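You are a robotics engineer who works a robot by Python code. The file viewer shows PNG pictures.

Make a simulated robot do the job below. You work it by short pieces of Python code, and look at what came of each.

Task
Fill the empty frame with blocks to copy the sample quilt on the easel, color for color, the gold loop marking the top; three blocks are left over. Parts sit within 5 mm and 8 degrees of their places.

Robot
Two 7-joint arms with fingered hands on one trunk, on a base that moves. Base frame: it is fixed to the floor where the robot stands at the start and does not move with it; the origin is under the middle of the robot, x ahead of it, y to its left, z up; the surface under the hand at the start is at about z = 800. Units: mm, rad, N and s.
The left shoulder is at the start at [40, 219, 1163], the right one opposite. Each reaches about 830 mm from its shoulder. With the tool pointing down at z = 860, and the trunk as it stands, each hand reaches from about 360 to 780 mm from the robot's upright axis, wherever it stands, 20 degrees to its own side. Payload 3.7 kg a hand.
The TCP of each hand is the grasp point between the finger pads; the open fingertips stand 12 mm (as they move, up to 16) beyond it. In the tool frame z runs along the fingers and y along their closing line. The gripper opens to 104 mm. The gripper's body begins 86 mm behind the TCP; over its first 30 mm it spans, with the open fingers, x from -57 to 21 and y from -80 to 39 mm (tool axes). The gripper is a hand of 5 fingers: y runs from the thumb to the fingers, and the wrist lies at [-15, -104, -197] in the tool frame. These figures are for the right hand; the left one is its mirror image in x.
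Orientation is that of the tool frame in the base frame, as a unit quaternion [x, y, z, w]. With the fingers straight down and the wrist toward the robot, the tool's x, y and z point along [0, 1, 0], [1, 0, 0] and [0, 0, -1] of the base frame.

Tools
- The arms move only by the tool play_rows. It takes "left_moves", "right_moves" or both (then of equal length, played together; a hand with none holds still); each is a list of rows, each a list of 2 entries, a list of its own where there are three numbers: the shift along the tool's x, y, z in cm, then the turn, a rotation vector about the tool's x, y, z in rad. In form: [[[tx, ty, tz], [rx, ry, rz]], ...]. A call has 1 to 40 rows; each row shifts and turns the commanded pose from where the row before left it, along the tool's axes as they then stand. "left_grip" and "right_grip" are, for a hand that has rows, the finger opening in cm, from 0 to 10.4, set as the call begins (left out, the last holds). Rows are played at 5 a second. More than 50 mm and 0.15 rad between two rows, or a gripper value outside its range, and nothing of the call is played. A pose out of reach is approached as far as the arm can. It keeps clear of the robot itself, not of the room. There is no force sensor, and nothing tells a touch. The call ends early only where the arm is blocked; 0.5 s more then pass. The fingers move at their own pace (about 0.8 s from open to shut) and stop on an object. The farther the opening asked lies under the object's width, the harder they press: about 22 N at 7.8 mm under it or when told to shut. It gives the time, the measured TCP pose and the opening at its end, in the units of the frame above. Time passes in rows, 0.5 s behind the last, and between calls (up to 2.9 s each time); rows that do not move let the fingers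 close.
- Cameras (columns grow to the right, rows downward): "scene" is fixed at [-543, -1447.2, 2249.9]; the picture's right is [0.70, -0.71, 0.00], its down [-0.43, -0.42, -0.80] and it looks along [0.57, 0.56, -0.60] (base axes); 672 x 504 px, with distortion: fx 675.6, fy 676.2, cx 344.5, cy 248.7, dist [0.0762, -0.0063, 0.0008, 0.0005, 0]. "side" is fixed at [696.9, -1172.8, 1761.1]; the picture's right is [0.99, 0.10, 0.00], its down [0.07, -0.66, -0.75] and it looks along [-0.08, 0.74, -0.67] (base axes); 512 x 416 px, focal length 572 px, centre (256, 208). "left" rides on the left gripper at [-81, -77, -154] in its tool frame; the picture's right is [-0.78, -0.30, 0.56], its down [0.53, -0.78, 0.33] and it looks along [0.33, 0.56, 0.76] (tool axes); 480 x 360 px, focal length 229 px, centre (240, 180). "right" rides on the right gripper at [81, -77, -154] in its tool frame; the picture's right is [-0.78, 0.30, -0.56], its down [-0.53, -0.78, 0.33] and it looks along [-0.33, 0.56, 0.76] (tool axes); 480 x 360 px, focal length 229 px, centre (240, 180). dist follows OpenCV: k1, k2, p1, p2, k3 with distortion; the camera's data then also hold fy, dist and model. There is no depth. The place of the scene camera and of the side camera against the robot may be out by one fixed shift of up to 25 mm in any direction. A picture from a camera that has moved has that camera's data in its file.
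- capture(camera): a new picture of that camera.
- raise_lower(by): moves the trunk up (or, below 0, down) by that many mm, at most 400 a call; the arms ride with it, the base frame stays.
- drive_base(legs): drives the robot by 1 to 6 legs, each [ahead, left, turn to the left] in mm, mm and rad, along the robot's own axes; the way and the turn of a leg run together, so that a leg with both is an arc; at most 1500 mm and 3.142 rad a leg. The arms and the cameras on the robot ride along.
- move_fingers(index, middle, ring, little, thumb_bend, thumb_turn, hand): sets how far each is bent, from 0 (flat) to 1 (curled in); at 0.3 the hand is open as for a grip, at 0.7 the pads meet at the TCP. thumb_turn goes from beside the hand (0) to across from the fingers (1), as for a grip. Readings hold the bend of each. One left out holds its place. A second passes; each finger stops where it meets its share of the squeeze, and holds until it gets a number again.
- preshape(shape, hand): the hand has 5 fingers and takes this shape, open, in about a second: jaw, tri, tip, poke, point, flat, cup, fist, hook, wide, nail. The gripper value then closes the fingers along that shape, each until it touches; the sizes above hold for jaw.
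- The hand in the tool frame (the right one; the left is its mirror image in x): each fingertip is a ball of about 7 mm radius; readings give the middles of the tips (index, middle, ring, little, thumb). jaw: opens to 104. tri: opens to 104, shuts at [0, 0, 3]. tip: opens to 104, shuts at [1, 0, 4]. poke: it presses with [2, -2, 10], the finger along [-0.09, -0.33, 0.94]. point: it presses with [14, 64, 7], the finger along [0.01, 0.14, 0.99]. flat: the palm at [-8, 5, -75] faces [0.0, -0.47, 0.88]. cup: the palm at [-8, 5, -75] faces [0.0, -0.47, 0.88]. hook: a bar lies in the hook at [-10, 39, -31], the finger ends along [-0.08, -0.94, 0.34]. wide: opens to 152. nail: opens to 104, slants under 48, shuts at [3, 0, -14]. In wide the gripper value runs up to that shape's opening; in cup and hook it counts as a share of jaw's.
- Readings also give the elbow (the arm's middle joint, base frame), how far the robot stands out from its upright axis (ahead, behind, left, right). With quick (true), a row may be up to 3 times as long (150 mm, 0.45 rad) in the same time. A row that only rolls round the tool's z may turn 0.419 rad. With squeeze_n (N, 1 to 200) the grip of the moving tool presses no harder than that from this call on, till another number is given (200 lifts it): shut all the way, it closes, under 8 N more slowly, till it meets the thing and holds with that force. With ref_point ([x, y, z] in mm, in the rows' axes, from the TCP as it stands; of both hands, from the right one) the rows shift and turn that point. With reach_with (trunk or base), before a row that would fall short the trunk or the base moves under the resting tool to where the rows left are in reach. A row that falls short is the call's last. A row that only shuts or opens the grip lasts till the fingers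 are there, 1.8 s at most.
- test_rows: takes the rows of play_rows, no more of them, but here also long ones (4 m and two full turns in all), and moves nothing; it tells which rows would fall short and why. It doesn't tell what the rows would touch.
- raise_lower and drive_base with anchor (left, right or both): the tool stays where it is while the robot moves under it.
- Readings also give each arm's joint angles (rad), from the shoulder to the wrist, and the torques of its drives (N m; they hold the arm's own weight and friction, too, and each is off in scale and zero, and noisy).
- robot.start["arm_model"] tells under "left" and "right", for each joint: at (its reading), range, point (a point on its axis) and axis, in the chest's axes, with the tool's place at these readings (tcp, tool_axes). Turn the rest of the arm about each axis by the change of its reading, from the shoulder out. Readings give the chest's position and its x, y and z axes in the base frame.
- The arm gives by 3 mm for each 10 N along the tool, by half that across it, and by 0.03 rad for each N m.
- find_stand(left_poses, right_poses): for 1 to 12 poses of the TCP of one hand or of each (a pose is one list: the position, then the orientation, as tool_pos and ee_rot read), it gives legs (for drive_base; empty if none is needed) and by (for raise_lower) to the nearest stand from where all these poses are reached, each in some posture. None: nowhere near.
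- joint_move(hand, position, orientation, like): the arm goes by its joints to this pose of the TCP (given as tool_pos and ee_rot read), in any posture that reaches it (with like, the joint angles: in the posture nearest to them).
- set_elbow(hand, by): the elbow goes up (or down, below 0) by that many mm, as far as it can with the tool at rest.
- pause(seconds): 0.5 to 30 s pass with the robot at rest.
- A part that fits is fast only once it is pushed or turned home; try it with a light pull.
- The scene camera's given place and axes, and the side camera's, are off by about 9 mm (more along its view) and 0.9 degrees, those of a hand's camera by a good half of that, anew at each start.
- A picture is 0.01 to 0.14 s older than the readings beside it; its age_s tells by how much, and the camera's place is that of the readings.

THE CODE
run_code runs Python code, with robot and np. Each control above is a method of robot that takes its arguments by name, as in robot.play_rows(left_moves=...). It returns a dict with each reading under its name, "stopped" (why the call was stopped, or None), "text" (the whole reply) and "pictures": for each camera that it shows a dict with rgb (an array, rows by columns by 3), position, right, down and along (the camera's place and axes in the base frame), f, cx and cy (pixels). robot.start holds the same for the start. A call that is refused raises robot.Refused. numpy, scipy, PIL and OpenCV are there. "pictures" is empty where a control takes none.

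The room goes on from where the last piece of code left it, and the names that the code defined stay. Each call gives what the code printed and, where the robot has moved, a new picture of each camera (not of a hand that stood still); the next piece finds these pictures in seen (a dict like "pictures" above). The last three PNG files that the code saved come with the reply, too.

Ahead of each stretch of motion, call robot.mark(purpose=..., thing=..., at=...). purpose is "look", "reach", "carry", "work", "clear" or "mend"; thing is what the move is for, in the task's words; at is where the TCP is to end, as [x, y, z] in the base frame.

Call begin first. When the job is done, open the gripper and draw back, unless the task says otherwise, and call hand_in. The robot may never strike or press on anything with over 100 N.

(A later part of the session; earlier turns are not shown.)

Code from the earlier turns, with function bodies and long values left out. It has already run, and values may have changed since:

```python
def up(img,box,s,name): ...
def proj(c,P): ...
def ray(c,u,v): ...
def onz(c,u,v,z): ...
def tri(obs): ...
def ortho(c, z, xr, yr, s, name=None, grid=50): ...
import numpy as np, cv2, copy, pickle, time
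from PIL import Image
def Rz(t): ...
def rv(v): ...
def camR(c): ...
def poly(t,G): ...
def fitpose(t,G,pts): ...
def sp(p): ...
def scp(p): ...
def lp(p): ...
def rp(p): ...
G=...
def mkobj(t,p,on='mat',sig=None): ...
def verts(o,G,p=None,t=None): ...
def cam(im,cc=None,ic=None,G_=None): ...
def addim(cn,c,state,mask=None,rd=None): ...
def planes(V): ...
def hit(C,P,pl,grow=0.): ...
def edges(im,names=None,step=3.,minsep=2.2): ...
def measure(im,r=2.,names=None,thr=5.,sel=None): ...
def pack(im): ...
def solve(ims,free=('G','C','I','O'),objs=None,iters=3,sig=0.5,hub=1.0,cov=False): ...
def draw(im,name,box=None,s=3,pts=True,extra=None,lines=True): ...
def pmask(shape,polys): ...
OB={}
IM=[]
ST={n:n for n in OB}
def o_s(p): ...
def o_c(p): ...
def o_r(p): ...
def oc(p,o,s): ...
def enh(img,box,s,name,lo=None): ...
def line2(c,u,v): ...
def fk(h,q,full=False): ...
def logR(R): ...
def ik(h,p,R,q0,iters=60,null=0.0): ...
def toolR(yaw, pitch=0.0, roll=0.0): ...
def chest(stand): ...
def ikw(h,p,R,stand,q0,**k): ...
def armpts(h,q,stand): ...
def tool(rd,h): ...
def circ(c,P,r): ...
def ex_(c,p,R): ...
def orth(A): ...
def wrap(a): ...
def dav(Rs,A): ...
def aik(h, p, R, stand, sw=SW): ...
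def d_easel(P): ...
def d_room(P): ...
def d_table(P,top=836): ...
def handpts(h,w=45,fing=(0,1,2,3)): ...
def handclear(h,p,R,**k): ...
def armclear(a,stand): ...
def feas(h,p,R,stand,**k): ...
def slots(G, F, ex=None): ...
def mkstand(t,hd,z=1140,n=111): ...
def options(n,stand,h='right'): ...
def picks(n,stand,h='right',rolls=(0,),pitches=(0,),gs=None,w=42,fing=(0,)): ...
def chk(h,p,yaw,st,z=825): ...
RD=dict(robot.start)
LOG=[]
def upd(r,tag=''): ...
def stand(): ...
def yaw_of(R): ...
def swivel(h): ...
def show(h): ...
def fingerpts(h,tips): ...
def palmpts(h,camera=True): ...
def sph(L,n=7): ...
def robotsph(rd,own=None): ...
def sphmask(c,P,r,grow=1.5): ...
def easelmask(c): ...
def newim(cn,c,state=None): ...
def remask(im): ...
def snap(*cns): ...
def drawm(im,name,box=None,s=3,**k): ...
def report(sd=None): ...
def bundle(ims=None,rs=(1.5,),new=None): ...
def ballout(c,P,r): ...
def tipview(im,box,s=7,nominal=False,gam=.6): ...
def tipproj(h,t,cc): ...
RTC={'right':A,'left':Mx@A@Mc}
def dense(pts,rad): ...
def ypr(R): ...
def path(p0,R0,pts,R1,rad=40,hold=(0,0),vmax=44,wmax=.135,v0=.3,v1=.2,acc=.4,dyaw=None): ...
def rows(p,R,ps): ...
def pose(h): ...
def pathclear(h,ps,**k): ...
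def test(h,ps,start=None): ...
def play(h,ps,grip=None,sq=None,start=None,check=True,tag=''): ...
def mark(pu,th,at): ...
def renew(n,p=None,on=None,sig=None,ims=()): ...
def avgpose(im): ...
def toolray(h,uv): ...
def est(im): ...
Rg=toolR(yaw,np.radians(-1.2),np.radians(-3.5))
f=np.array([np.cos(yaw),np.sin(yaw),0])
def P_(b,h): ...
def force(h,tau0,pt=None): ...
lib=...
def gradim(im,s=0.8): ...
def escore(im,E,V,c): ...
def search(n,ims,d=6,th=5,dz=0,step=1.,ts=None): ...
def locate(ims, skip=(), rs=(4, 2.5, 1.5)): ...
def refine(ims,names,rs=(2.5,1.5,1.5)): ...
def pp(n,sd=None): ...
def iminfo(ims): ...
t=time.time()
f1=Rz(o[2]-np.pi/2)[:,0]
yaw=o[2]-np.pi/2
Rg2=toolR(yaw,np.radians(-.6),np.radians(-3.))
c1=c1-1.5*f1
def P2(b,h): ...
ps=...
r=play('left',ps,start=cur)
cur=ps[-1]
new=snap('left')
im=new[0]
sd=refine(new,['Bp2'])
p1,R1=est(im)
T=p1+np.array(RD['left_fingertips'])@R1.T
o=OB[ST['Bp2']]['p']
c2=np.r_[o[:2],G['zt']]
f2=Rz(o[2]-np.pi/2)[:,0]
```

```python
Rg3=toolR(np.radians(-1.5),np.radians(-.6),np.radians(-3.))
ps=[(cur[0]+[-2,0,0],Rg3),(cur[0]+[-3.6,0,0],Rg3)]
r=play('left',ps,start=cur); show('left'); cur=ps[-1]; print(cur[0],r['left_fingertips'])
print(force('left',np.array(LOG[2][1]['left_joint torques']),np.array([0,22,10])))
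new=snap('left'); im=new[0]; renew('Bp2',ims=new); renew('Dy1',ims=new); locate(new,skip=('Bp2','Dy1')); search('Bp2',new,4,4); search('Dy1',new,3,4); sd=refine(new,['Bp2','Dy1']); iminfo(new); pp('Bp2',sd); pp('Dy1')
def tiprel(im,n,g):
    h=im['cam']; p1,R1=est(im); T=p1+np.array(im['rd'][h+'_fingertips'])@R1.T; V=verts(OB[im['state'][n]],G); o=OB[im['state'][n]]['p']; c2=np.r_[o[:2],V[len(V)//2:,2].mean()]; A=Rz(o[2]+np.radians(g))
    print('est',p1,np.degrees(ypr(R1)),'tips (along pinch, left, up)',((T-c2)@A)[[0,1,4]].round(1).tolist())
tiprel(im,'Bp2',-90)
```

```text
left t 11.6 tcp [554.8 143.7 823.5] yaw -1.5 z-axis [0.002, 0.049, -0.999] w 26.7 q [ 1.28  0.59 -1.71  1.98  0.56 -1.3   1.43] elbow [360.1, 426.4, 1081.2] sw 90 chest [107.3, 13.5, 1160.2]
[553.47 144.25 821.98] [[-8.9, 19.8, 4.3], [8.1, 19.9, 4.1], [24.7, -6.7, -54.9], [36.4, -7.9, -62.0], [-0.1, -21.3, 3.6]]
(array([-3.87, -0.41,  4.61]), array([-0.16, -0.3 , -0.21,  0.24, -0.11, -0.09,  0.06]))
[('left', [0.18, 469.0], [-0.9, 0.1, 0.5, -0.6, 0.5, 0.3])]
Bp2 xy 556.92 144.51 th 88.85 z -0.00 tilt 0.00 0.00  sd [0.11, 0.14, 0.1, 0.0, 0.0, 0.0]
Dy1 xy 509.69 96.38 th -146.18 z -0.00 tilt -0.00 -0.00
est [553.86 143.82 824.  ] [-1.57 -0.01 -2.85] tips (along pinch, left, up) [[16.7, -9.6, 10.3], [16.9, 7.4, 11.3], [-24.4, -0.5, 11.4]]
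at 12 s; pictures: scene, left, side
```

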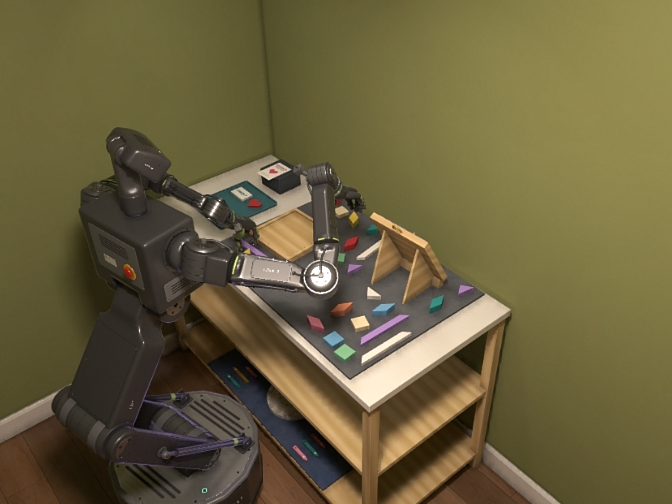

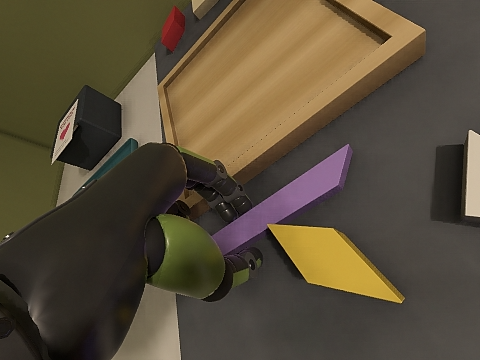

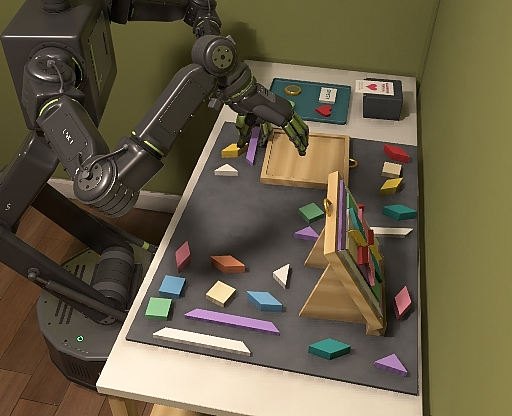

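```python
ps=[(cur[0]+[-1.8,0,-.2],Rg3),(cur[0]+[-3.2,0,-.4],Rg3)]
r=play('left',ps,start=cur); show('left'); cur=ps[-1]; print(cur[0],r['left_fingertips'])
print(force('left',np.array(LOG[2][1]['left_joint torques']),np.array([0,22,10])))
def look_obj(h,n,g,others=(),d=4,th=4):
    new=snap(h); im=new[0]
    for m in (n,)+tuple(others): renew(m,ims=new)
    locate(new,skip=(n,)+tuple(others))
    for m in (n,)+tuple(others): search(m,new,d,th)
    sd=refine(new,[n]+list(others)); iminfo(new)
    for m in (n,)+tuple(others): pp(m,sd)
    tiprel(im,n,g); return im
im=look_obj('left','Bp2',-90,('Dy1',))
p1,R1=est(im); hts=(p1+np.array(RD['left_fingertips'])@R1.T)[[0,1,4],2]-G['zt']
if hts.max()<10.3:
    r=play('left',[cur],start=cur,grip=0,sq=8); show('left'); print(r['left_fingertips'],r['left_bend'])
    im=look_obj('left','Bp2',-90,('Dy1',))
drawm(im,'a.png',(140,0,480,330),4,pts=False)
```

```text
left t 12.6 tcp [552.2 145.1 821.5] yaw -1.6 z-axis [0.001, 0.051, -0.999] w 27.2 q [ 1.28  0.6  -1.71  1.99  0.56 -1.31  1.43] elbow [358.1, 427.8, 1078.2] sw 88 chest [107.1, 13.0, 1161.1]
[550.27 144.25 821.58] [[-8.9, 19.8, 4.3], [9.6, 21.8, 3.4], [24.7, -6.7, -54.9], [36.4, -7.9, -62.0], [-0.1, -21.3, 3.6]]
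(array([ 0.81, -0.1 ,  0.02]), array([-0.15, -0.65, -0.28,  0.2 , -0.14, -0.15, -0.01]))
[('left', [0.19, 455.0], [0.5, -0.7, 0.3, -0.8, 1.6, -0.7])]
Bp2 xy 554.50 144.92 th 88.85 z -0.00 tilt 0.00 0.00  sd [0.12, 0.14, 0.11, 0.0, 0.0, 0.0]
Dy1 xy 509.27 96.41 th -145.78 z -0.00 tilt -0.00 -0.00  sd [0.07, 0.1, 0.06, 0.0, 0.0, 0.0]
est [552.67 144.39 821.77] [-1.46 -0.22 -2.87] tips (along pinch, left, up) [[17.9, -9.3, 8.0], [20.0, 9.1, 9.8], [-23.1, -0.4, 9.3]]
left t 13.5 tcp [552.1 144.8 821.7] yaw -1.5 z-axis [0.002, 0.049, -0.999] w 19.9 q [ 1.28  0.6  -1.71  1.99  0.56 -1.31  1.43] elbow [358.1, 427.8, 1078.2] sw 88 chest [107.0, 13.0, 1161.1]
[[-7.5, 17.2, 4.8], [8.4, 16.3, 4.1], [24.4, -6.2, -56.5], [36.3, -7.4, -63.2], [0.4, -15.1, 2.4]] [0.63, 0.63, 0.96, 0.97, 0.62, 1.0]
[('left', [0.22, 458.0], [0.5, -0.7, 0.5, -0.7, 1.8, -0.8])]
Bp2 xy 552.47 144.52 th 90.30 z -0.00 tilt 0.00 0.00  sd [0.16, 0.15, 0.14, 0.0, 0.0, 0.0]
Dy1 xy 507.06 96.10 th -143.42 z -0.00 tilt -0.00 -0.00  sd [0.07, 0.1, 0.06, 0.0, 0.0, 0.0]
est [552.58 144.06 822.16] [-1.51 -0.24 -2.85] tips (along pinch, left, up) [[17.0, -8.2, 7.9], [16.6, 7.6, 9.4], [-15.0, 0.5, 10.9]]
at 14 s; pictures: scene, left, side, a.png
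```

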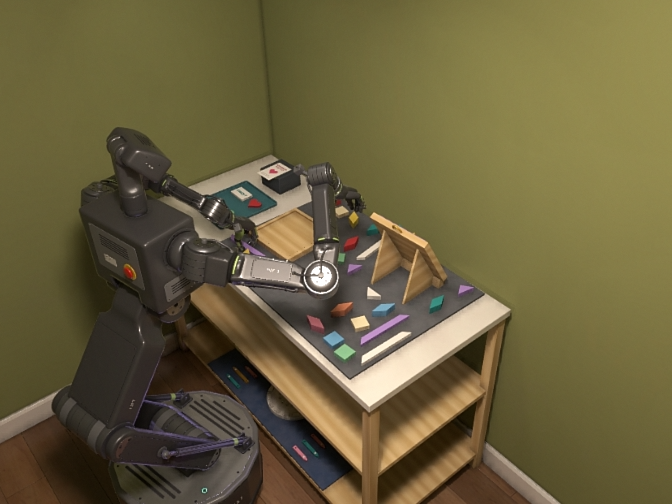

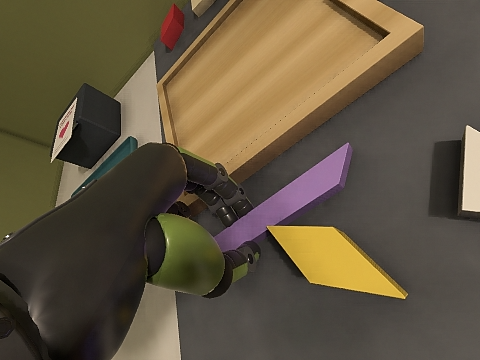

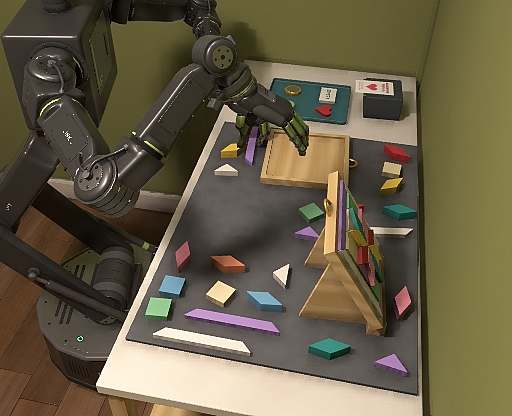

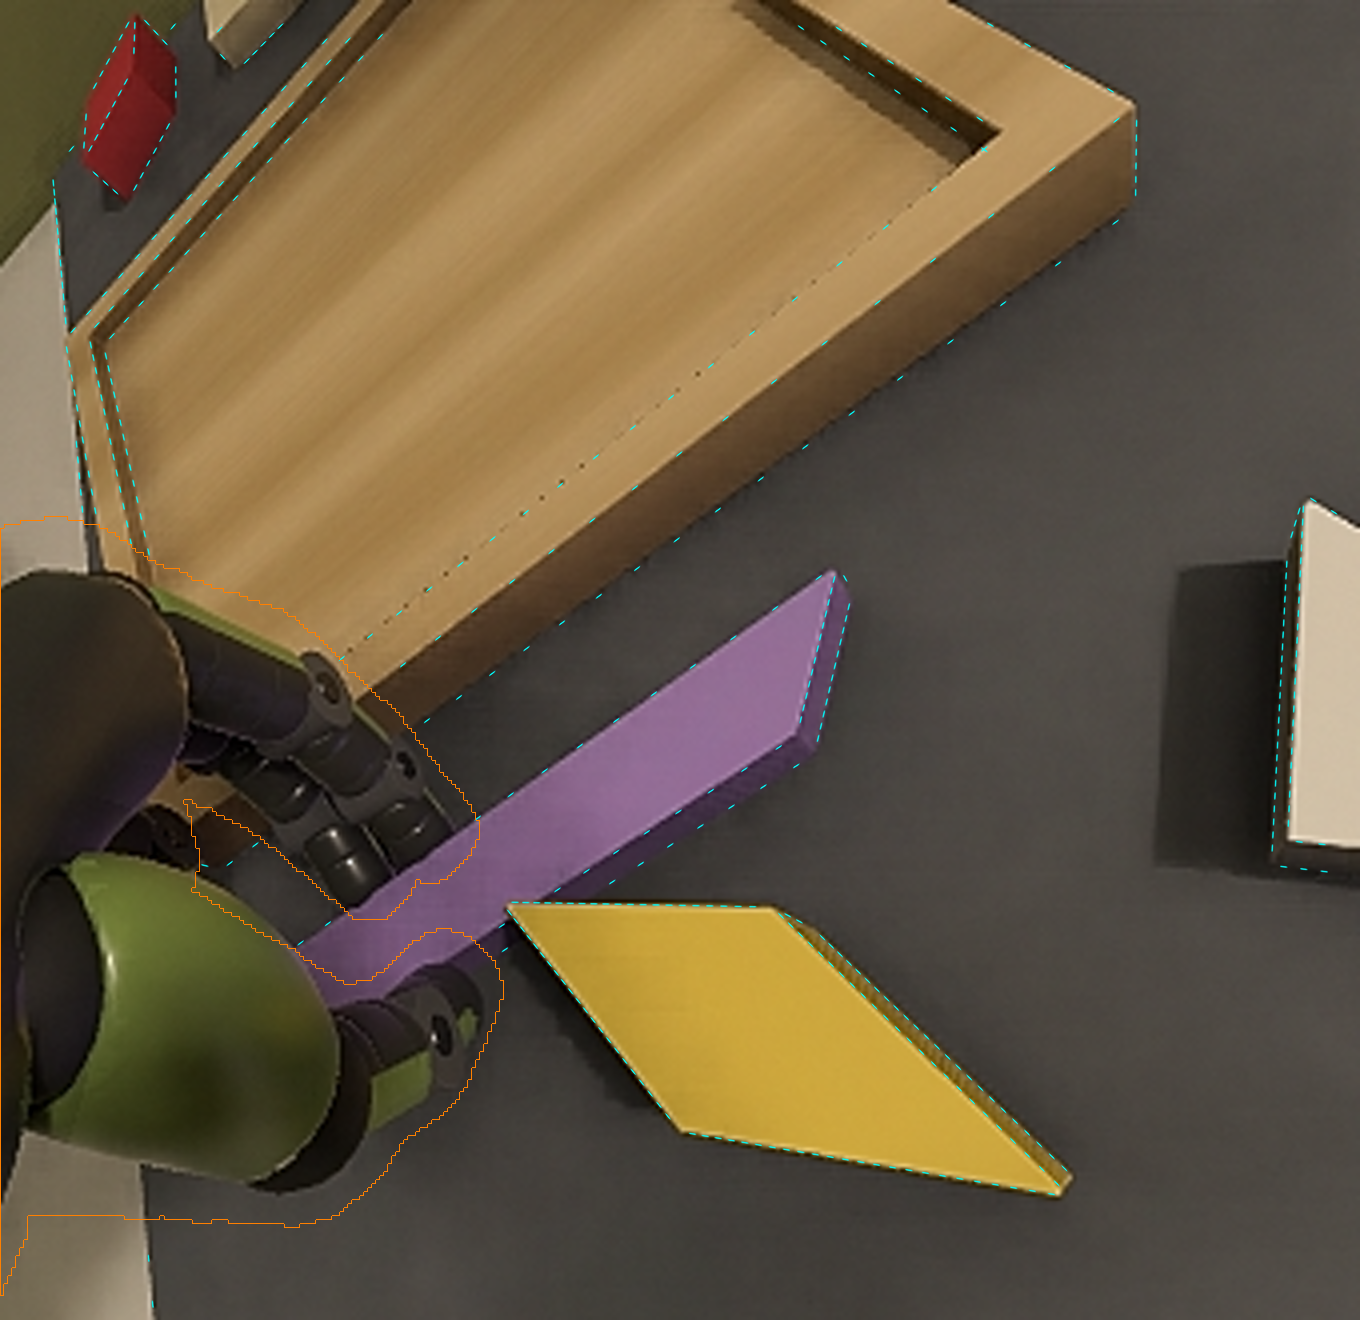

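```python
lib=r'''
HELD={}
def opose(o):
    p=o['p']; z0={'mat':G['zt'],'frame':G['zt']+G['hf'],'free':0}[o['on']]+p[3]; return np.array([p[0],p[1],z0]),rv([p[4],p[5],0])@Rz(p[2])
def opar(p,R):
    z=R[:,2]; ax=np.cross([0,0,1],z); s=np.linalg.norm(ax); w=ax/max(s,1e-12)*np.arctan2(s,z[2]); M=rv(w).T@R
    return np.array([p[0],p[1],np.arctan2(M[1,0],M[0,0]),p[2],w[0],w[1]])
def sethold(h,n,im):
    p,R=est(im); q,Q=opose(OB[im['state'][n]]); HELD[h]=dict(n=n,t=R.T@(q-p),R=R.T@Q)
def toolfor(h,q,Q):
    H=HELD[h]; R=Q@H['R'].T; return q-R@H['t'],R
def slotpose(s,dz=0,off=(0,0),sym=0,ex=None):
    F=OB[ST['F']]['p']; t,p=slots(G,F,ex)[s]; R=Rz(F[2]); return np.r_[p[:2]+R[:2,:2]@np.array(off,float),G['zt']+G['hf']+dz],Rz(p[2]+np.radians(sym))
def inframe(o):
    F=OB[ST['F']]['p']; V=verts(o,G); return (V-[F[0],F[1],G['zt']+G['hf']])@Rz(F[2])
def look_held(h,cams,sig=(1.5,1.5,.04,.8,.04,.04),d=2,th=2,others=()):
    n=HELD[h]['n']; new=snap(*cams); im=new[0]
    def pred():
        p,R=est(im); return opar(p+R@HELD[h]['t'],R@HELD[h]['R'])
    k=renew(n,pred(),'free',sig,new)
    for m in others: renew(m,ims=new)
    locate(new,skip=(n,)+tuple(others)); OB[k]['p']=pred(); OB[k]['p0']=pred(); p0=pred()
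    for m in others: search(m,new,2,2)
    if d: search(n,new,d,th); OB[k]['p0']=p0
    sd=refine(new,[n]+list(others)); iminfo(new); pp(n,sd); print('  vs predicted',((OB[k]['p']-p0)*[1,1,57.3,1,57.3,57.3]).round(2))
    for m in others: pp(m,sd)
    sethold(h,n,im); return new
def around(im,n,m=30):
    uv=proj(cam(im),verts(OB[im['state'][n]],G)); return (uv[:,0].min()-m,uv[:,1].min()-m,uv[:,0].max()+m,uv[:,1].max()+m)
def views(ims,n,name='a.png',m=30,size=750,**k):
    out=[]
    for im in ims:
        H,W=im['mask'].shape; b=np.clip(around(im,n,m if im['cam'] in RTC else m/2),0,[W,H,W,H]).astype(int)
        if min(b[2]-b[0],b[3]-b[1])<10: continue
        s=int(np.clip(size//max(b[2]-b[0],b[3]-b[1]),2,8)); out.append(draw(im,None,b,s,pts=False,**k))
    Hh=max(a.shape[0] for a in out); Image.fromarray(np.hstack([np.pad(a,((0,Hh-a.shape[0]),(0,6),(0,0))) for a in out])).save(name)
'''
open('lib8.py','w').write(lib); exec(lib)
sethold('left','Bp2',im); print(HELD['left']['t'])
q,Q=slotpose('Btop',dz=6.6+6,off=(-1.4,0)); pt,Rt=toolfor('left',q,Q); print(pt,np.degrees(ypr(Rt)))
p0,R0=est(im)
ps=path(p0,R0,[p0+[1,0,48],pt+[0,0,20],pt],Rt,rad=[22,18],hold=(25,15),v0=.2,v1=.15,acc=.35)
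print([q.round(0).tolist() for q,_ in ps])
mark('carry','purple border block',pt)
r=play('left',ps,start=(p0,R0)); show('left'); cur=ps[-1]
new=look_held('left',('left','right','side')); print(est(new[0])[0],np.degrees(ypr(est(new[0])[1]))); print(inframe(OB[ST['Bp2']]).round(2))
views(new,'Bp2')
```

```text
[-0.2  -0.06 13.18]
[799.21  79.9  849.65] [-3.61 -0.24 -2.85]
[[553.0, 144.0, 831.0], [554.0, 144.0, 854.0], [584.0, 136.0, 870.0], [625.0, 125.0, 870.0], [667.0, 114.0, 870.0], [708.0, 104.0, 870.0], [750.0, 93.0, 870.0], [785.0, 84.0, 869.0], [799.0, 80.0, 856.0], [799.0, 80.0, 850.0]]
left t 16.7 tcp [798.3  80.  847.2] yaw -3.4 z-axis [-0.004, 0.051, -0.999] w 18.0 q [ 1.36 -0.12 -1.53  0.48  1.02 -0.87  0.59] elbow [429.2, 211.1, 1094.1] sw 82 chest [108.0, 13.1, 1162.0]
[('left', [0.27, 345.0], [0.3, 0.5, -0.5, -0.1, -0.2, 1.0]), ('right', [0.36, 476.0], [0.3, 1.3, -0.3, -1.0, 0.6, -0.7]), ('side', [0.14, 845.0], [0.0, 0.0, 0.0, 0.0, 0.0, 0.0])]
Bp2 xy 798.67 79.73 th 88.29 z 832.59 tilt 0.94 1.51  sd [0.27, 0.16, 0.21, 0.5, 0.4, 0.52]
  vs predicted [ 0.11 -1.26 -0.09 -0.94  0.83  1.29]
[798.64  80.52 846.71] [-3.44 -0.46 -2.95]
[[  99.48   99.19   21.17]
 [  77.98   77.6    21.41]
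 [  78.19  -79.28   18.97]
 [  99.76 -100.78   18.06]
 [  99.19   99.36    9.98]
 [  77.68   77.78   10.22]
 [  77.89  -79.1     7.78]
 [  99.46 -100.61    6.87]]
Traceback (most recent call last):
  File "code30", line 48, in <module>
    views(new,'Bp2')
    ~~~~~^^^^^^^^^^^
ValueError: The truth value of an array with more than one element is ambiguous. Use a.any() or a.all()
at 17 s; pictures: scene, left, side
```

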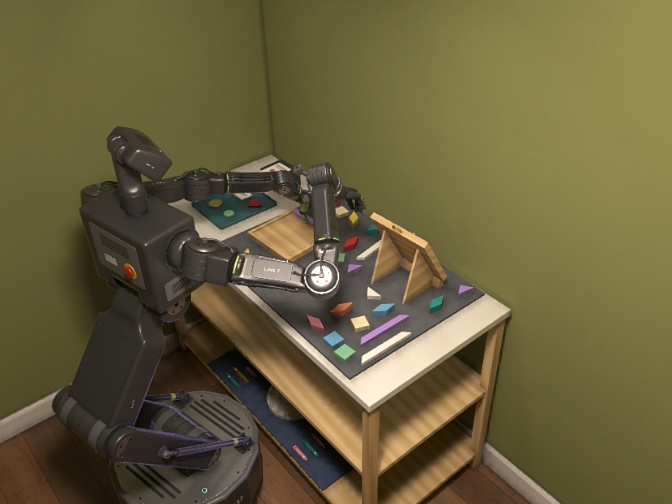

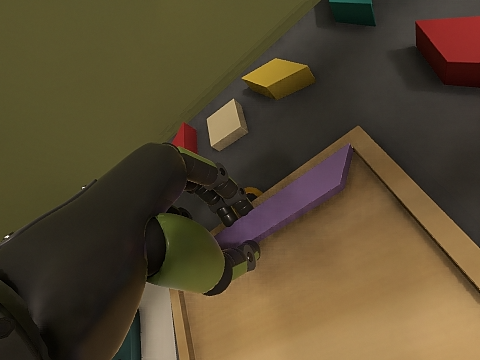

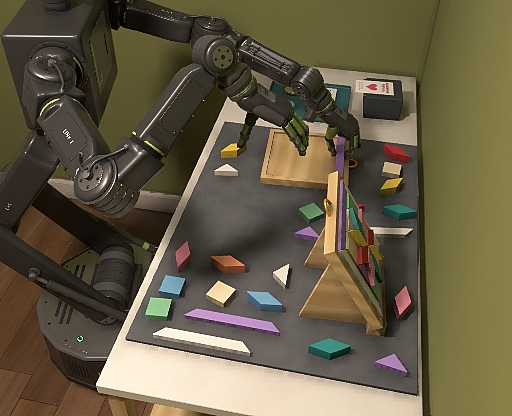

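```python
src=open('lib8.py').read().replace("draw(im,None,b,s,","draw(im,None,tuple(b),s,"); src=src.replace("HELD={}\n",""); open('lib8.py','w').write(src); exec(src)
views(new,'Bp2',size=900)
print(RD['left_fingertips'],RD['left_bend'])
a=new[0]['c']['rgb'][110:310,170:400]; Image.fromarray(cv2.resize((255*(a/255.)**.6).astype(np.uint8),None,fx=6,fy=6,interpolation=cv2.INTER_CUBIC)).save('b.png')
```

```text
[[-8.9, 17.1, 3.4], [8.3, 15.8, 3.6], [25.6, -5.3, -65.2], [37.1, -5.7, -71.2], [-0.6, -16.2, 2.4]] [0.63, 0.63, 1.0, 1.0, 0.64, 1.0]
at 17 s; pictures: a.png, b.png
```

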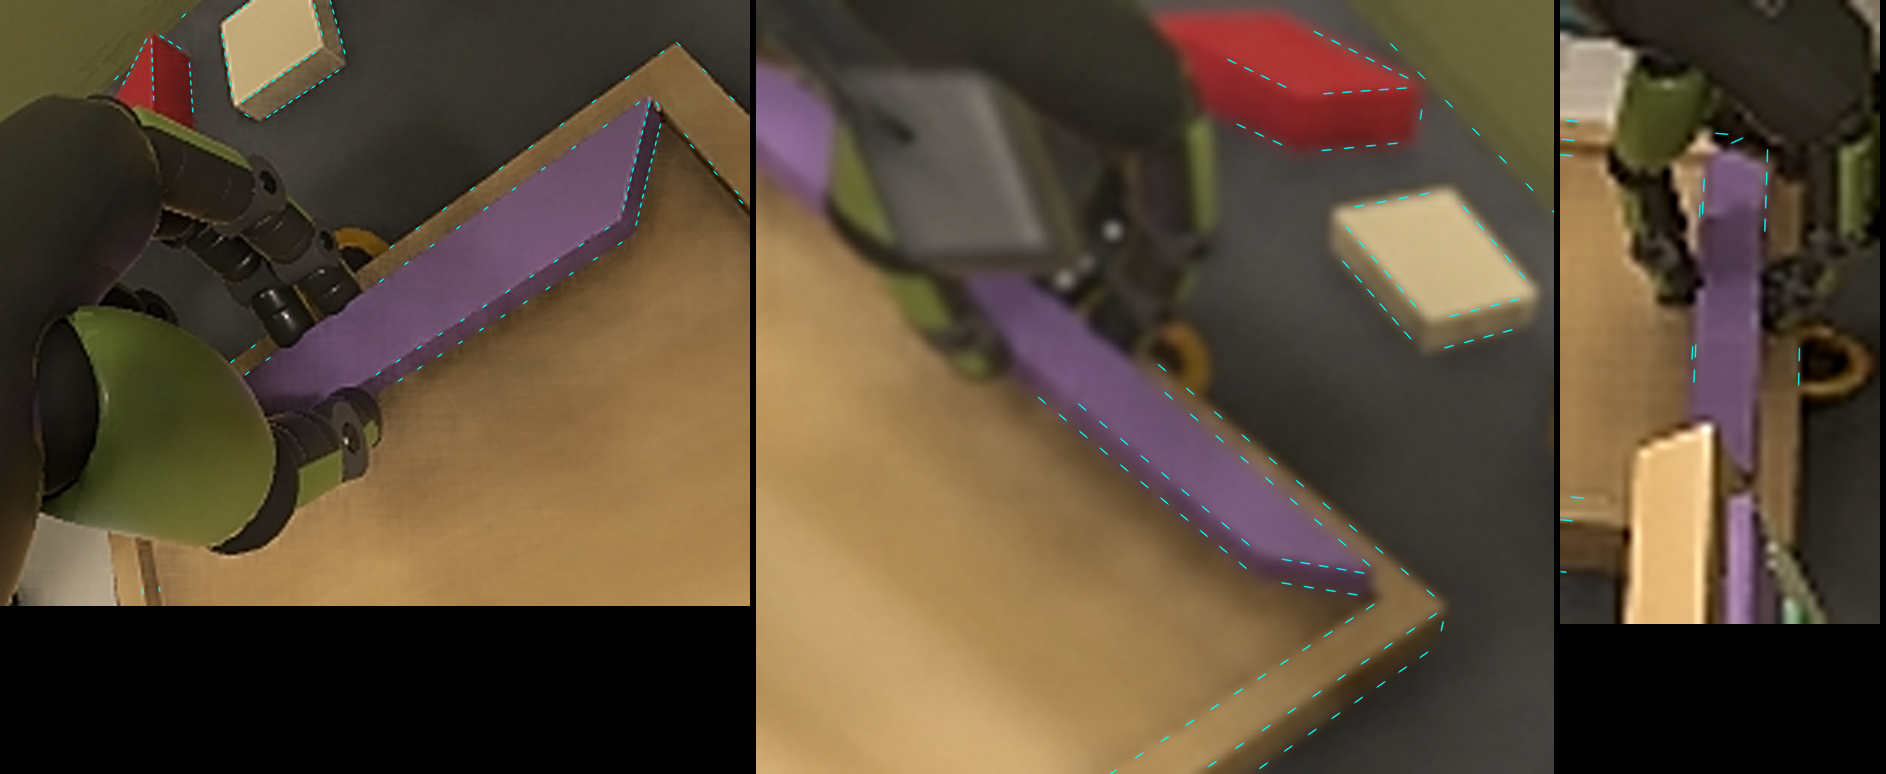

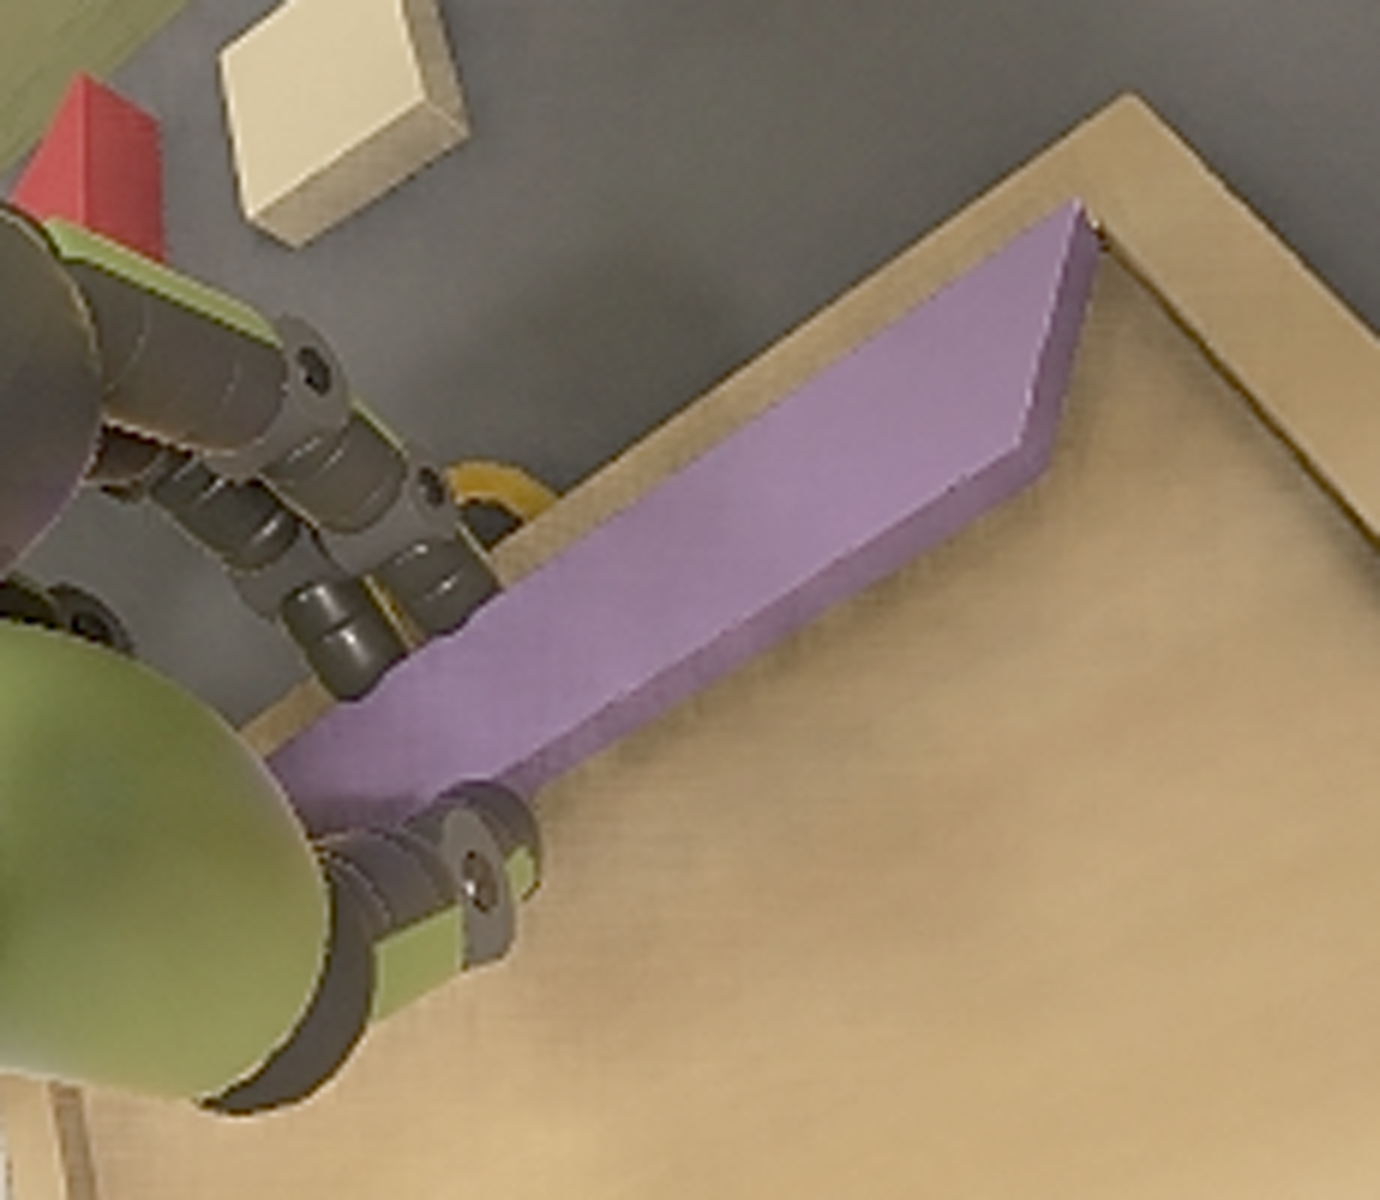

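```python
def moveheld(h,im,q,Q,n=3,lat_first=True,**k):
    p0,R0=est(im); pt,Rt=toolfor(h,q,Q); w=logR(Rt@R0.T); ps=[]
    for i in range(1,n+1):
        fz=i/n; fl=min(1,i/max(1,n-2)) if lat_first else fz
        if lat_first and n>2: fz=max(0,(i-.7)/(n-.7))
        ps.append((np.r_[(p0+(pt-p0)*fl)[:2],p0[2]+(pt-p0)[2]*fz],rv(w*fl)@R0))
    print('move',(pt-p0).round(2),np.degrees(w).round(2)); return play(h,ps,start=(p0,R0),**k)
tau=np.array(RD['left_joint torques'])
q,Q=slotpose('Btop',dz=4.5,off=(-.7,0)); r=moveheld('left',new[0],q,Q); show('left')
print(force('left',tau,np.array([0,15,10])))
new=look_held('left',('left','right','side'),d=0); print(est(new[0])[0],np.degrees(ypr(est(new[0])[1]))); print(inframe(OB[ST['Bp2']]).round(2))
views(new,'Bp2',size=900)
```

```text
move [ 0.78  0.84 -4.23] [-0.94 -1.51 -0.09]
left t 17.5 tcp [800.   80.3 841.6] yaw -3.7 z-axis [0.024, 0.033, -0.999] w 18.0 q [ 1.34 -0.09 -1.54  0.54  0.99 -0.84  0.64] elbow [429.8, 225.0, 1094.4] sw 86 chest [108.0, 12.8, 1162.0]
(array([-0.37, -0.27,  0.35]), array([-0.16,  0.56,  0.17,  1.05, -0.08,  0.01,  0.09]))
[('left', [0.27, 366.0], [-0.5, -0.4, -0.7, 1.1, -0.7, 1.4]), ('right', [0.37, 458.0], [0.2, 1.4, -0.2, -1.3, 0.3, -0.5]), ('side', [0.15, 840.0], [0.0, 0.0, 0.0, 0.0, 0.0, 0.0])]
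Bp2 xy 800.79 79.62 th 88.15 z 827.93 tilt 0.22 0.14  sd [0.26, 0.15, 0.19, 0.45, 0.34, 0.53]
  vs predicted [0.82 0.77 0.11 1.16 0.42 0.26]
[799.51  79.92 840.87] [-3.61  1.25 -1.9 ]
[[ 101.55   99.25   15.6 ]
 [  79.99   77.72   15.58]
 [  79.86  -79.18   14.99]
 [ 101.39 -100.74   14.85]
 [ 101.52   99.29    4.41]
 [  79.96   77.76    4.38]
 [  79.84  -79.13    3.79]
 [ 101.36 -100.7     3.66]]
at 18 s; pictures: scene, left, side, a.png
```

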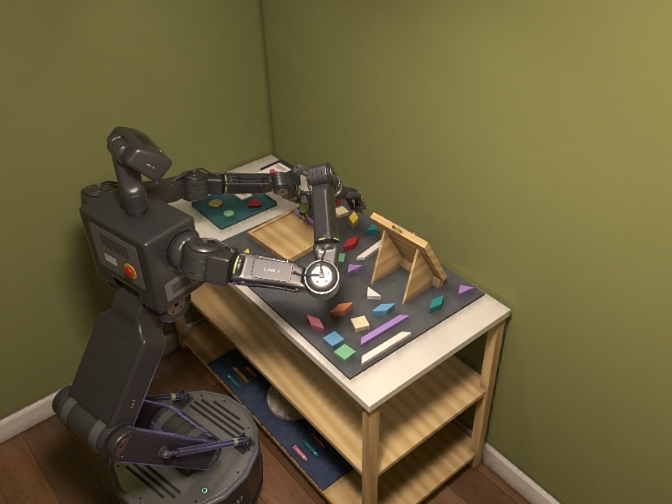

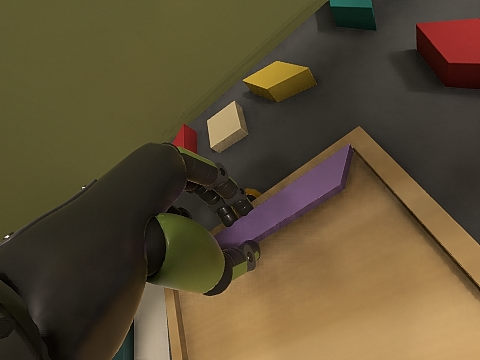

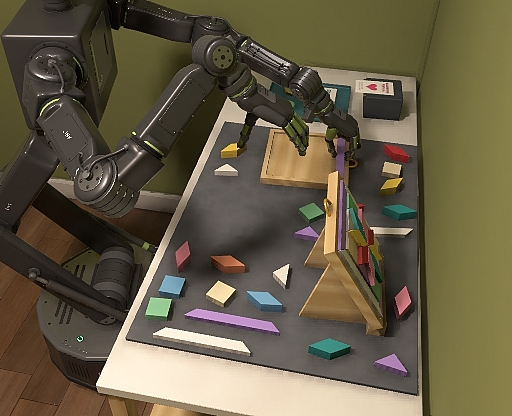

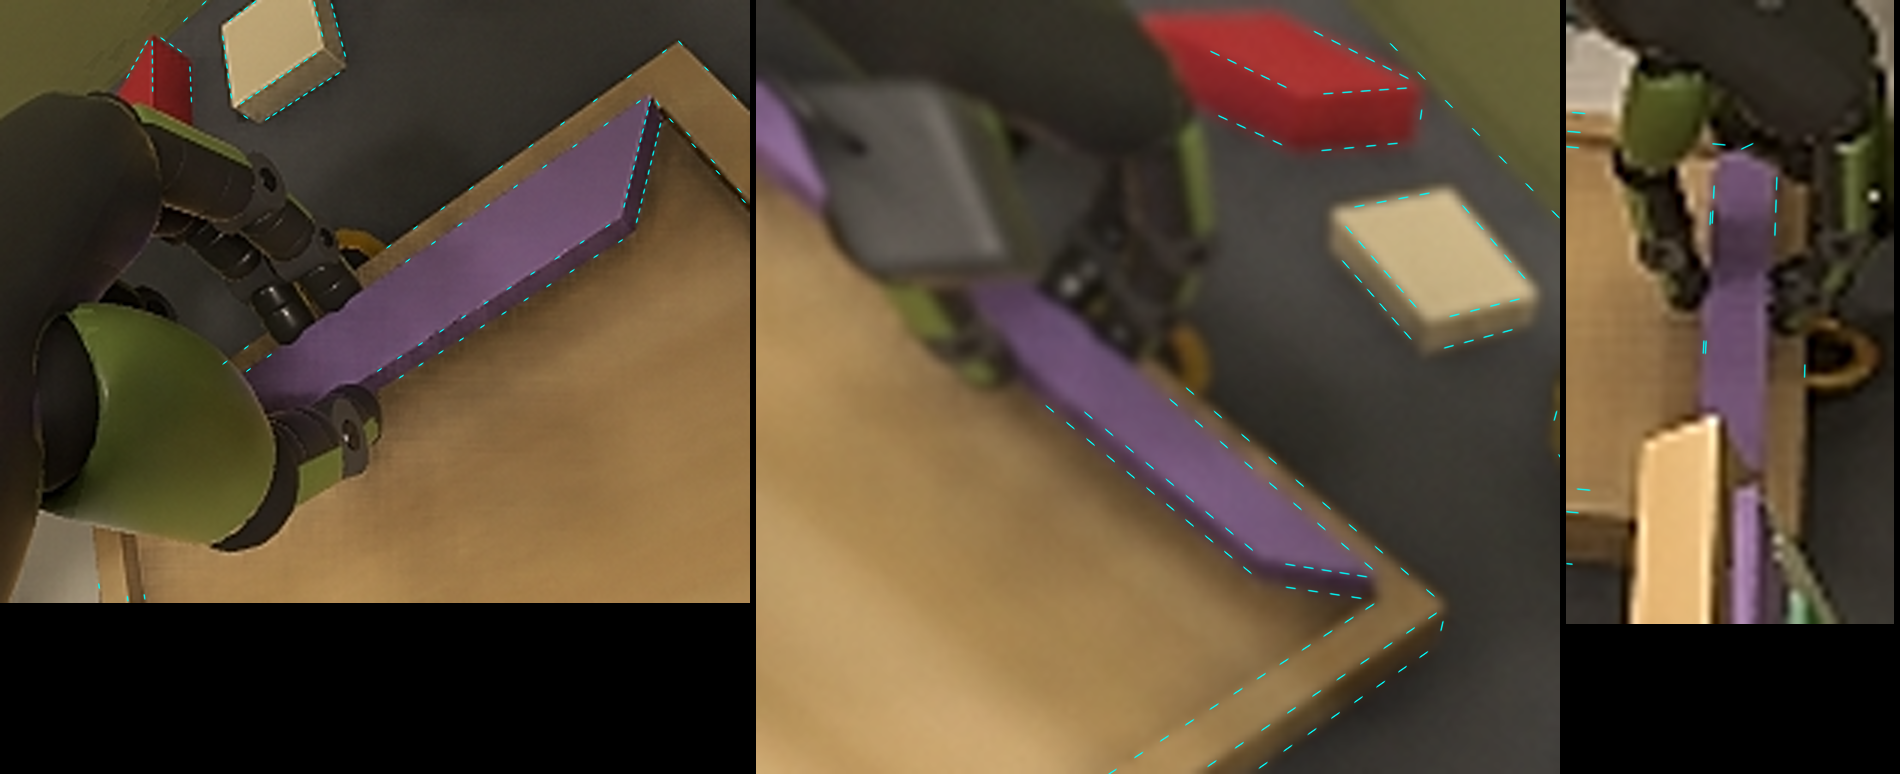

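```python
im=new[0]; p0,R0=est(im)
mark('clear','purple border block',p0+[0,0,35])
ps=[(p0+[0,0,-.5],R0),(p0+[0,0,-.5],R0),(p0+[0,0,6],R0),(p0+[-3,0,22],R0),(p0+[-8,0,38],R0)]
r=play('left',ps,start=(p0,R0),grip=29); show('left')
def look_placed(h,cams,n=None,others=(),d=2.5,th=2,free=False):
    n=n or HELD[h]['n']; new=snap(*cams); p=OB[ST[n]]['p'].copy(); p[3:]=0
    k=renew(n,p,'frame',[30,30,.5,2,.05,.05] if free else None,new)
    for m in others: renew(m,ims=new)
    locate(new,skip=(n,)+tuple(others))
    for m in (n,)+tuple(others): search(m,new,d,th)
    sd=refine(new,[n]+list(others)); iminfo(new)
    for m in (n,)+tuple(others): pp(m,sd); V=inframe(OB[ST[m]]); print('   in frame',V[:len(V)//2].round(1).tolist())
    HELD.pop(h,None); return new
new=look_placed('left',('left','right','side'),free=True)
views(new,'Bp2',size=900)
```

```text
left t 19.8 tcp [791.2  81.  883.2] yaw -3.7 z-axis [0.024, 0.033, -0.999] w 29.6 q [ 1.41 -0.   -1.55  0.73  0.99 -0.93  0.72] elbow [434.6, 251.3, 1116.9] sw 88 chest [108.1, 12.1, 1165.4]
[('left', [0.21, 383.0], [0.9, 0.6, 0.6, -0.7, -2.1, 0.6]), ('right', [0.35, 500.0], [0.4, 1.4, -0.2, -1.0, 0.9, -0.6]), ('side', [0.14, 856.0], [0.0, 0.0, 0.0, 0.0, 0.0, 0.0])]
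Bp2 xy 798.47 80.67 th 88.21 z 0.21 tilt 0.90 0.65  sd [0.26, 0.17, 0.19, 0.51, 0.4, 0.53]
   in frame [[99.2, 100.1, 12.8], [77.7, 78.6, 12.7], [77.7, -78.3, 10.3], [99.2, -99.9, 9.7]]
at 20 s; pictures: scene, left, side
```

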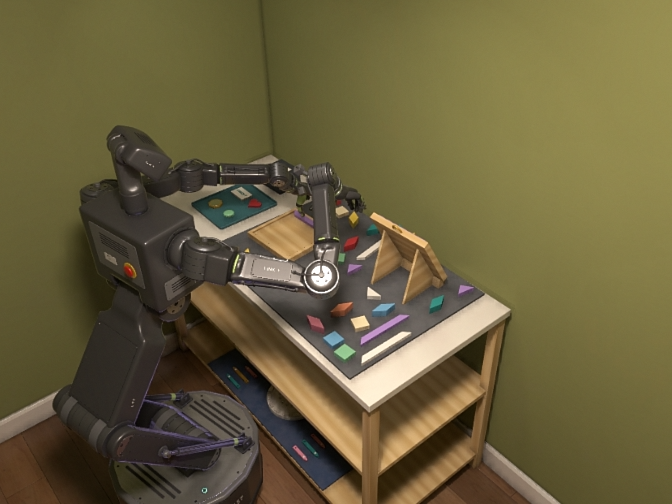

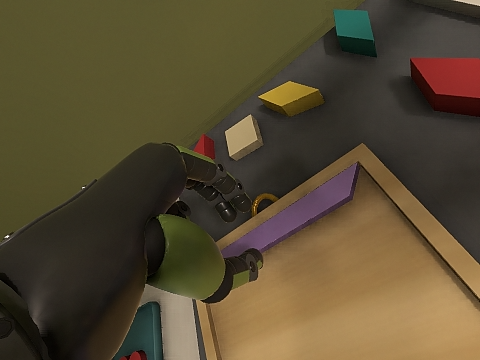

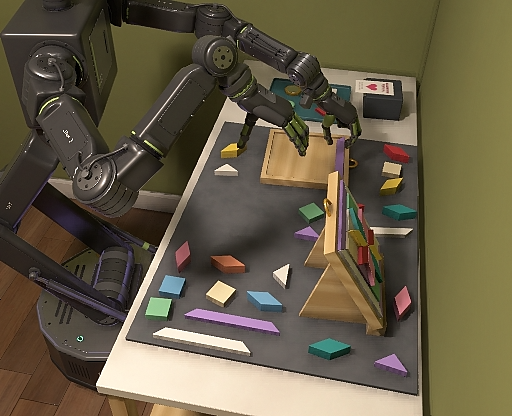

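```python
k=ST['Bp2']; OB[k]['sig']=np.array([30,30,.5,1e-3,1e-5,1e-5]); OB[k]['p'][3:]=0
t=time.time(); sd=bundle(rs=(1.5,1.5),new=new); report(sd); print(time.time()-t)
iminfo([i for i in IM if i['cam'] in RTC])
pp('F',sd); pp('Bp2',sd); print(inframe(OB[k])[:4].round(1))
views(new,'Bp2','v1.png',size=900)
def gam(im,box,s,name,g=.6):
    x0,y0,x1,y1=box; a=im['c']['rgb'][y0:y1,x0:x1]; Image.fromarray(cv2.resize((255*(a/255.)**g).astype(np.uint8),None,fx=s,fy=s,interpolation=cv2.INTER_CUBIC)).save(name)
gam(new[0],(290,130,400,230),12,'v2.png')
```

```text
{'zt': (809.03, 0.57), 'ad': (45.1, 0.05), 'as': (45.7, 0.07), 'at': (44.97, 0.09), 'L': (200.06, 0.28), 'W': (21.55, 0.04), 'Fo': (227.28, 0.24), 'Fi': (202.96, 0.21), 'Mx': (569.19, 0.62), 'My': (800.19, 0.84), 'hd': (23.47, 0.05), 'hs': (15.05, 0.06), 'ht': (15.91, 0.1), 'hb': (11.27, 0.06), 'hF': (21.66, 0.06), 'hf': (15.19, 0.08)}
{'left': [-2.5, -4.6, 6.4, 3.2, 3.7, 4.5], 'right': [-0.2, 4.7, 3.5, -6.3, -0.5, 3.3], 'scene': [-5.8, 4.8, -14.4, 0.3, -6.7, 7.1], 'side': [-9.3, 8.2, -6.3, 0.6, 7.6, -9.4]}
6.202744245529175
[('left', [0.15, 521.0], [0.9, -0.2, -0.3, 0.2, -2.8, -0.2]), ('right', [0.36, 390.0], [0.5, -0.7, -0.2, 0.6, -1.2, -0.5]), ('left', [0.13, 398.0], [0.3, 0.6, 0.1, 0.4, 0.8, 0.3]), ('right', [0.31, 439.0], [-1.0, -0.5, 0.5, 0.4, 0.7, 1.0]), ('left', [0.17, 510.0], [-0.6, -0.0, -0.0, -0.0, 1.5, -0.5]), ('left', [0.16, 500.0], [-0.1, -0.3, -0.0, -0.2, 0.4, 0.2]), ('left', [0.18, 441.0], [-1.0, 1.2, -1.0, 0.6, -0.1, -1.2]), ('left', [0.18, 462.0], [-0.0, -0.0, 0.2, 0.1, 0.7, 0.7]), ('left', [0.16, 469.0], [-0.8, 0.1, 0.4, -0.7, 0.5, 0.3]), ('left', [0.17, 455.0], [0.6, -0.7, 0.2, -0.9, 1.7, -0.6]), ('left', [0.2, 458.0], [0.6, -0.7, 0.4, -0.6, 1.8, -0.7]), ('left', [0.18, 345.0], [0.2, 0.3, -0.2, -0.1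, -0.7, 0.2]), ('right', [0.34, 476.0], [0.1, 0.5, -0.2, -0.4, 0.1, -0.3]), ('left', [0.18, 366.0], [-0.6, -0.6, -0.4, 1.3, -1.0, 0.8]), ('right', [0.35, 458.0], [0.0, 0.7, -0.1, -0.6, -0.1, -0.1]), ('left', [0.15, 382.0], [0.8, 0.3, 0.8, -0.2, -2.7, 0.7]), ('right', [0.35, 475.0], [0.1, 0.5, -0.1, -0.1, 0.4, -0.1])]
F xy 710.18 82.86 th -1.86 z 0.00 tilt 0.00 0.00  sd [0.47, 0.42, 0.07, 0.0, 0.0, 0.0]
Bp2 xy 798.60 79.78 th 87.97 z 0.00 tilt 0.00 -0.00  sd [0.51, 0.48, 0.12, 0.0, 0.0, 0.0]
[[  99.6   99.8   11.3]
 [  77.9   78.3   11.3]
 [  77.5  -78.7   11.3]
 [  99.  -100.3   11.3]]
at 20 s; pictures: v2.png
```

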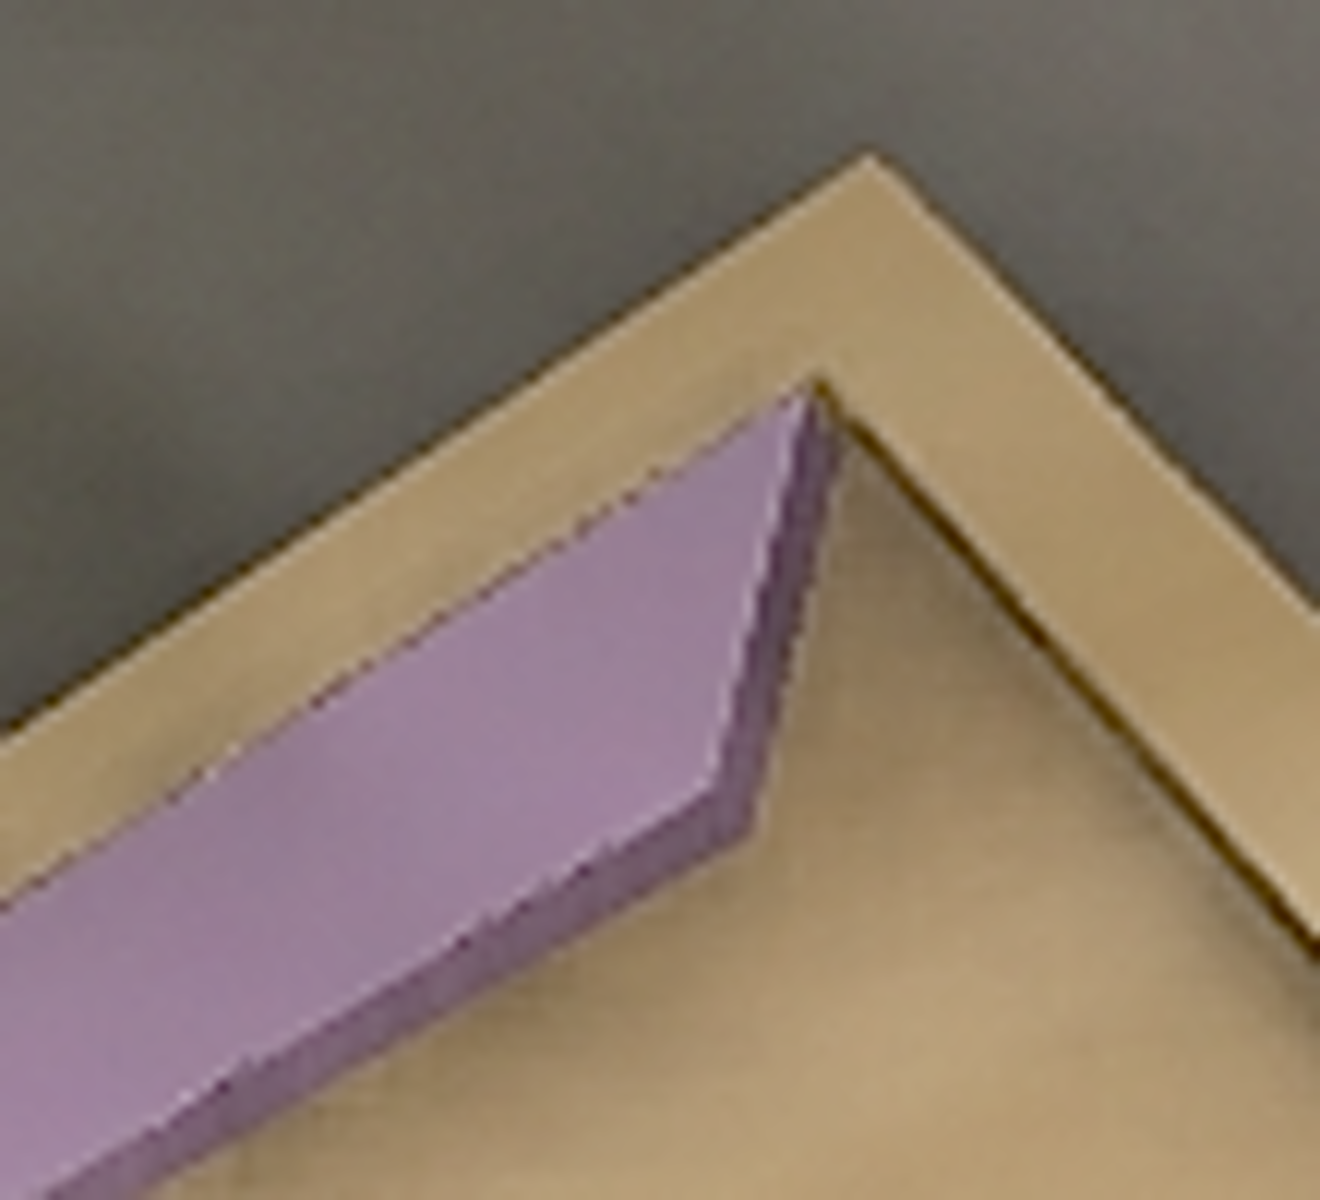

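```python
for i in IM[8:]:
    if i['cam']=='left': print(i['rd']['clock'],'read',i['rd']['left_tool_pos'],'cam',i['tcp'].round(1),'est',est(i)[0],i['rd']['chest position'],i['c']['age_s'])
print(robot.test_rows(left_moves=[[[0,0,0],[0,0,0]]])['text'])
p,R=pose('left'); print(p+np.array(RD['left_fingertips'])@R.T)
```

```text
5.7 read [568.6, 142.1, 860.9] cam [568.6 142.1 860.9] est [567.95 142.09 860.86] [107.2, 12.6, 1165.2] 0.025
7.5 read [561.1, 144.7, 832.3] cam [561.1 144.7 832.3] est [560.98 144.35 832.29] [106.6, 13.9, 1161.1] 0.035
8.6 read [551.9, 145.0, 830.9] cam [551.9 145.  830.9] est [550.93 146.18 829.87] [107.7, 12.5, 1160.7] 0.036
10.7 read [557.8, 141.1, 822.9] cam [557.8 141.1 822.9] est [557.77 141.05 823.07] [107.0, 13.4, 1160.2] 0.022
11.6 read [554.8, 143.7, 823.5] cam [554.8 143.7 823.5] est [553.98 143.83 823.92] [107.3, 13.5, 1160.2] 0.024
12.6 read [552.2, 145.1, 821.5] cam [552.2 145.1 821.5] est [552.79 144.4  821.7 ] [107.1, 13.0, 1161.1] 0.042
13.5 read [552.1, 144.8, 821.7] cam [552.1 144.8 821.7] est [552.71 144.06 822.08] [107.0, 13.0, 1161.1] 0.043
16.7 read [798.3, 80.0, 847.2] cam [798.3  80.  847.2] est [798.51  80.32 846.97] [108.0, 13.1, 1162.0] 0.041
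17.5 read [800.0, 80.3, 841.6] cam [800.   80.3 841.6] est [799.37  79.72 841.17] [108.0, 12.8, 1162.0] 0.049
19.8 read [791.2, 81.0, 883.2] cam [791.2  81.  883.2] est [792.01  81.32 883.98] [108.1, 12.1, 1165.4] 0.035
every row is in reach
left fingertips at the last pose, as now bent (base frame): [[813.0, 70.0, 878.0], [813.0, 87.0, 879.0], [785.0, 104.0, 939.0], [784.0, 115.0, 945.0], [770.0, 82.0, 879.0]]
[[812.66  70.91 879.77]
 [812.62  87.24 880.21]
 [784.29 104.35 939.76]
 [782.28 115.03 944.87]
 [768.81  82.18 879.31]]
at 20 s; pictures: scene, side
```

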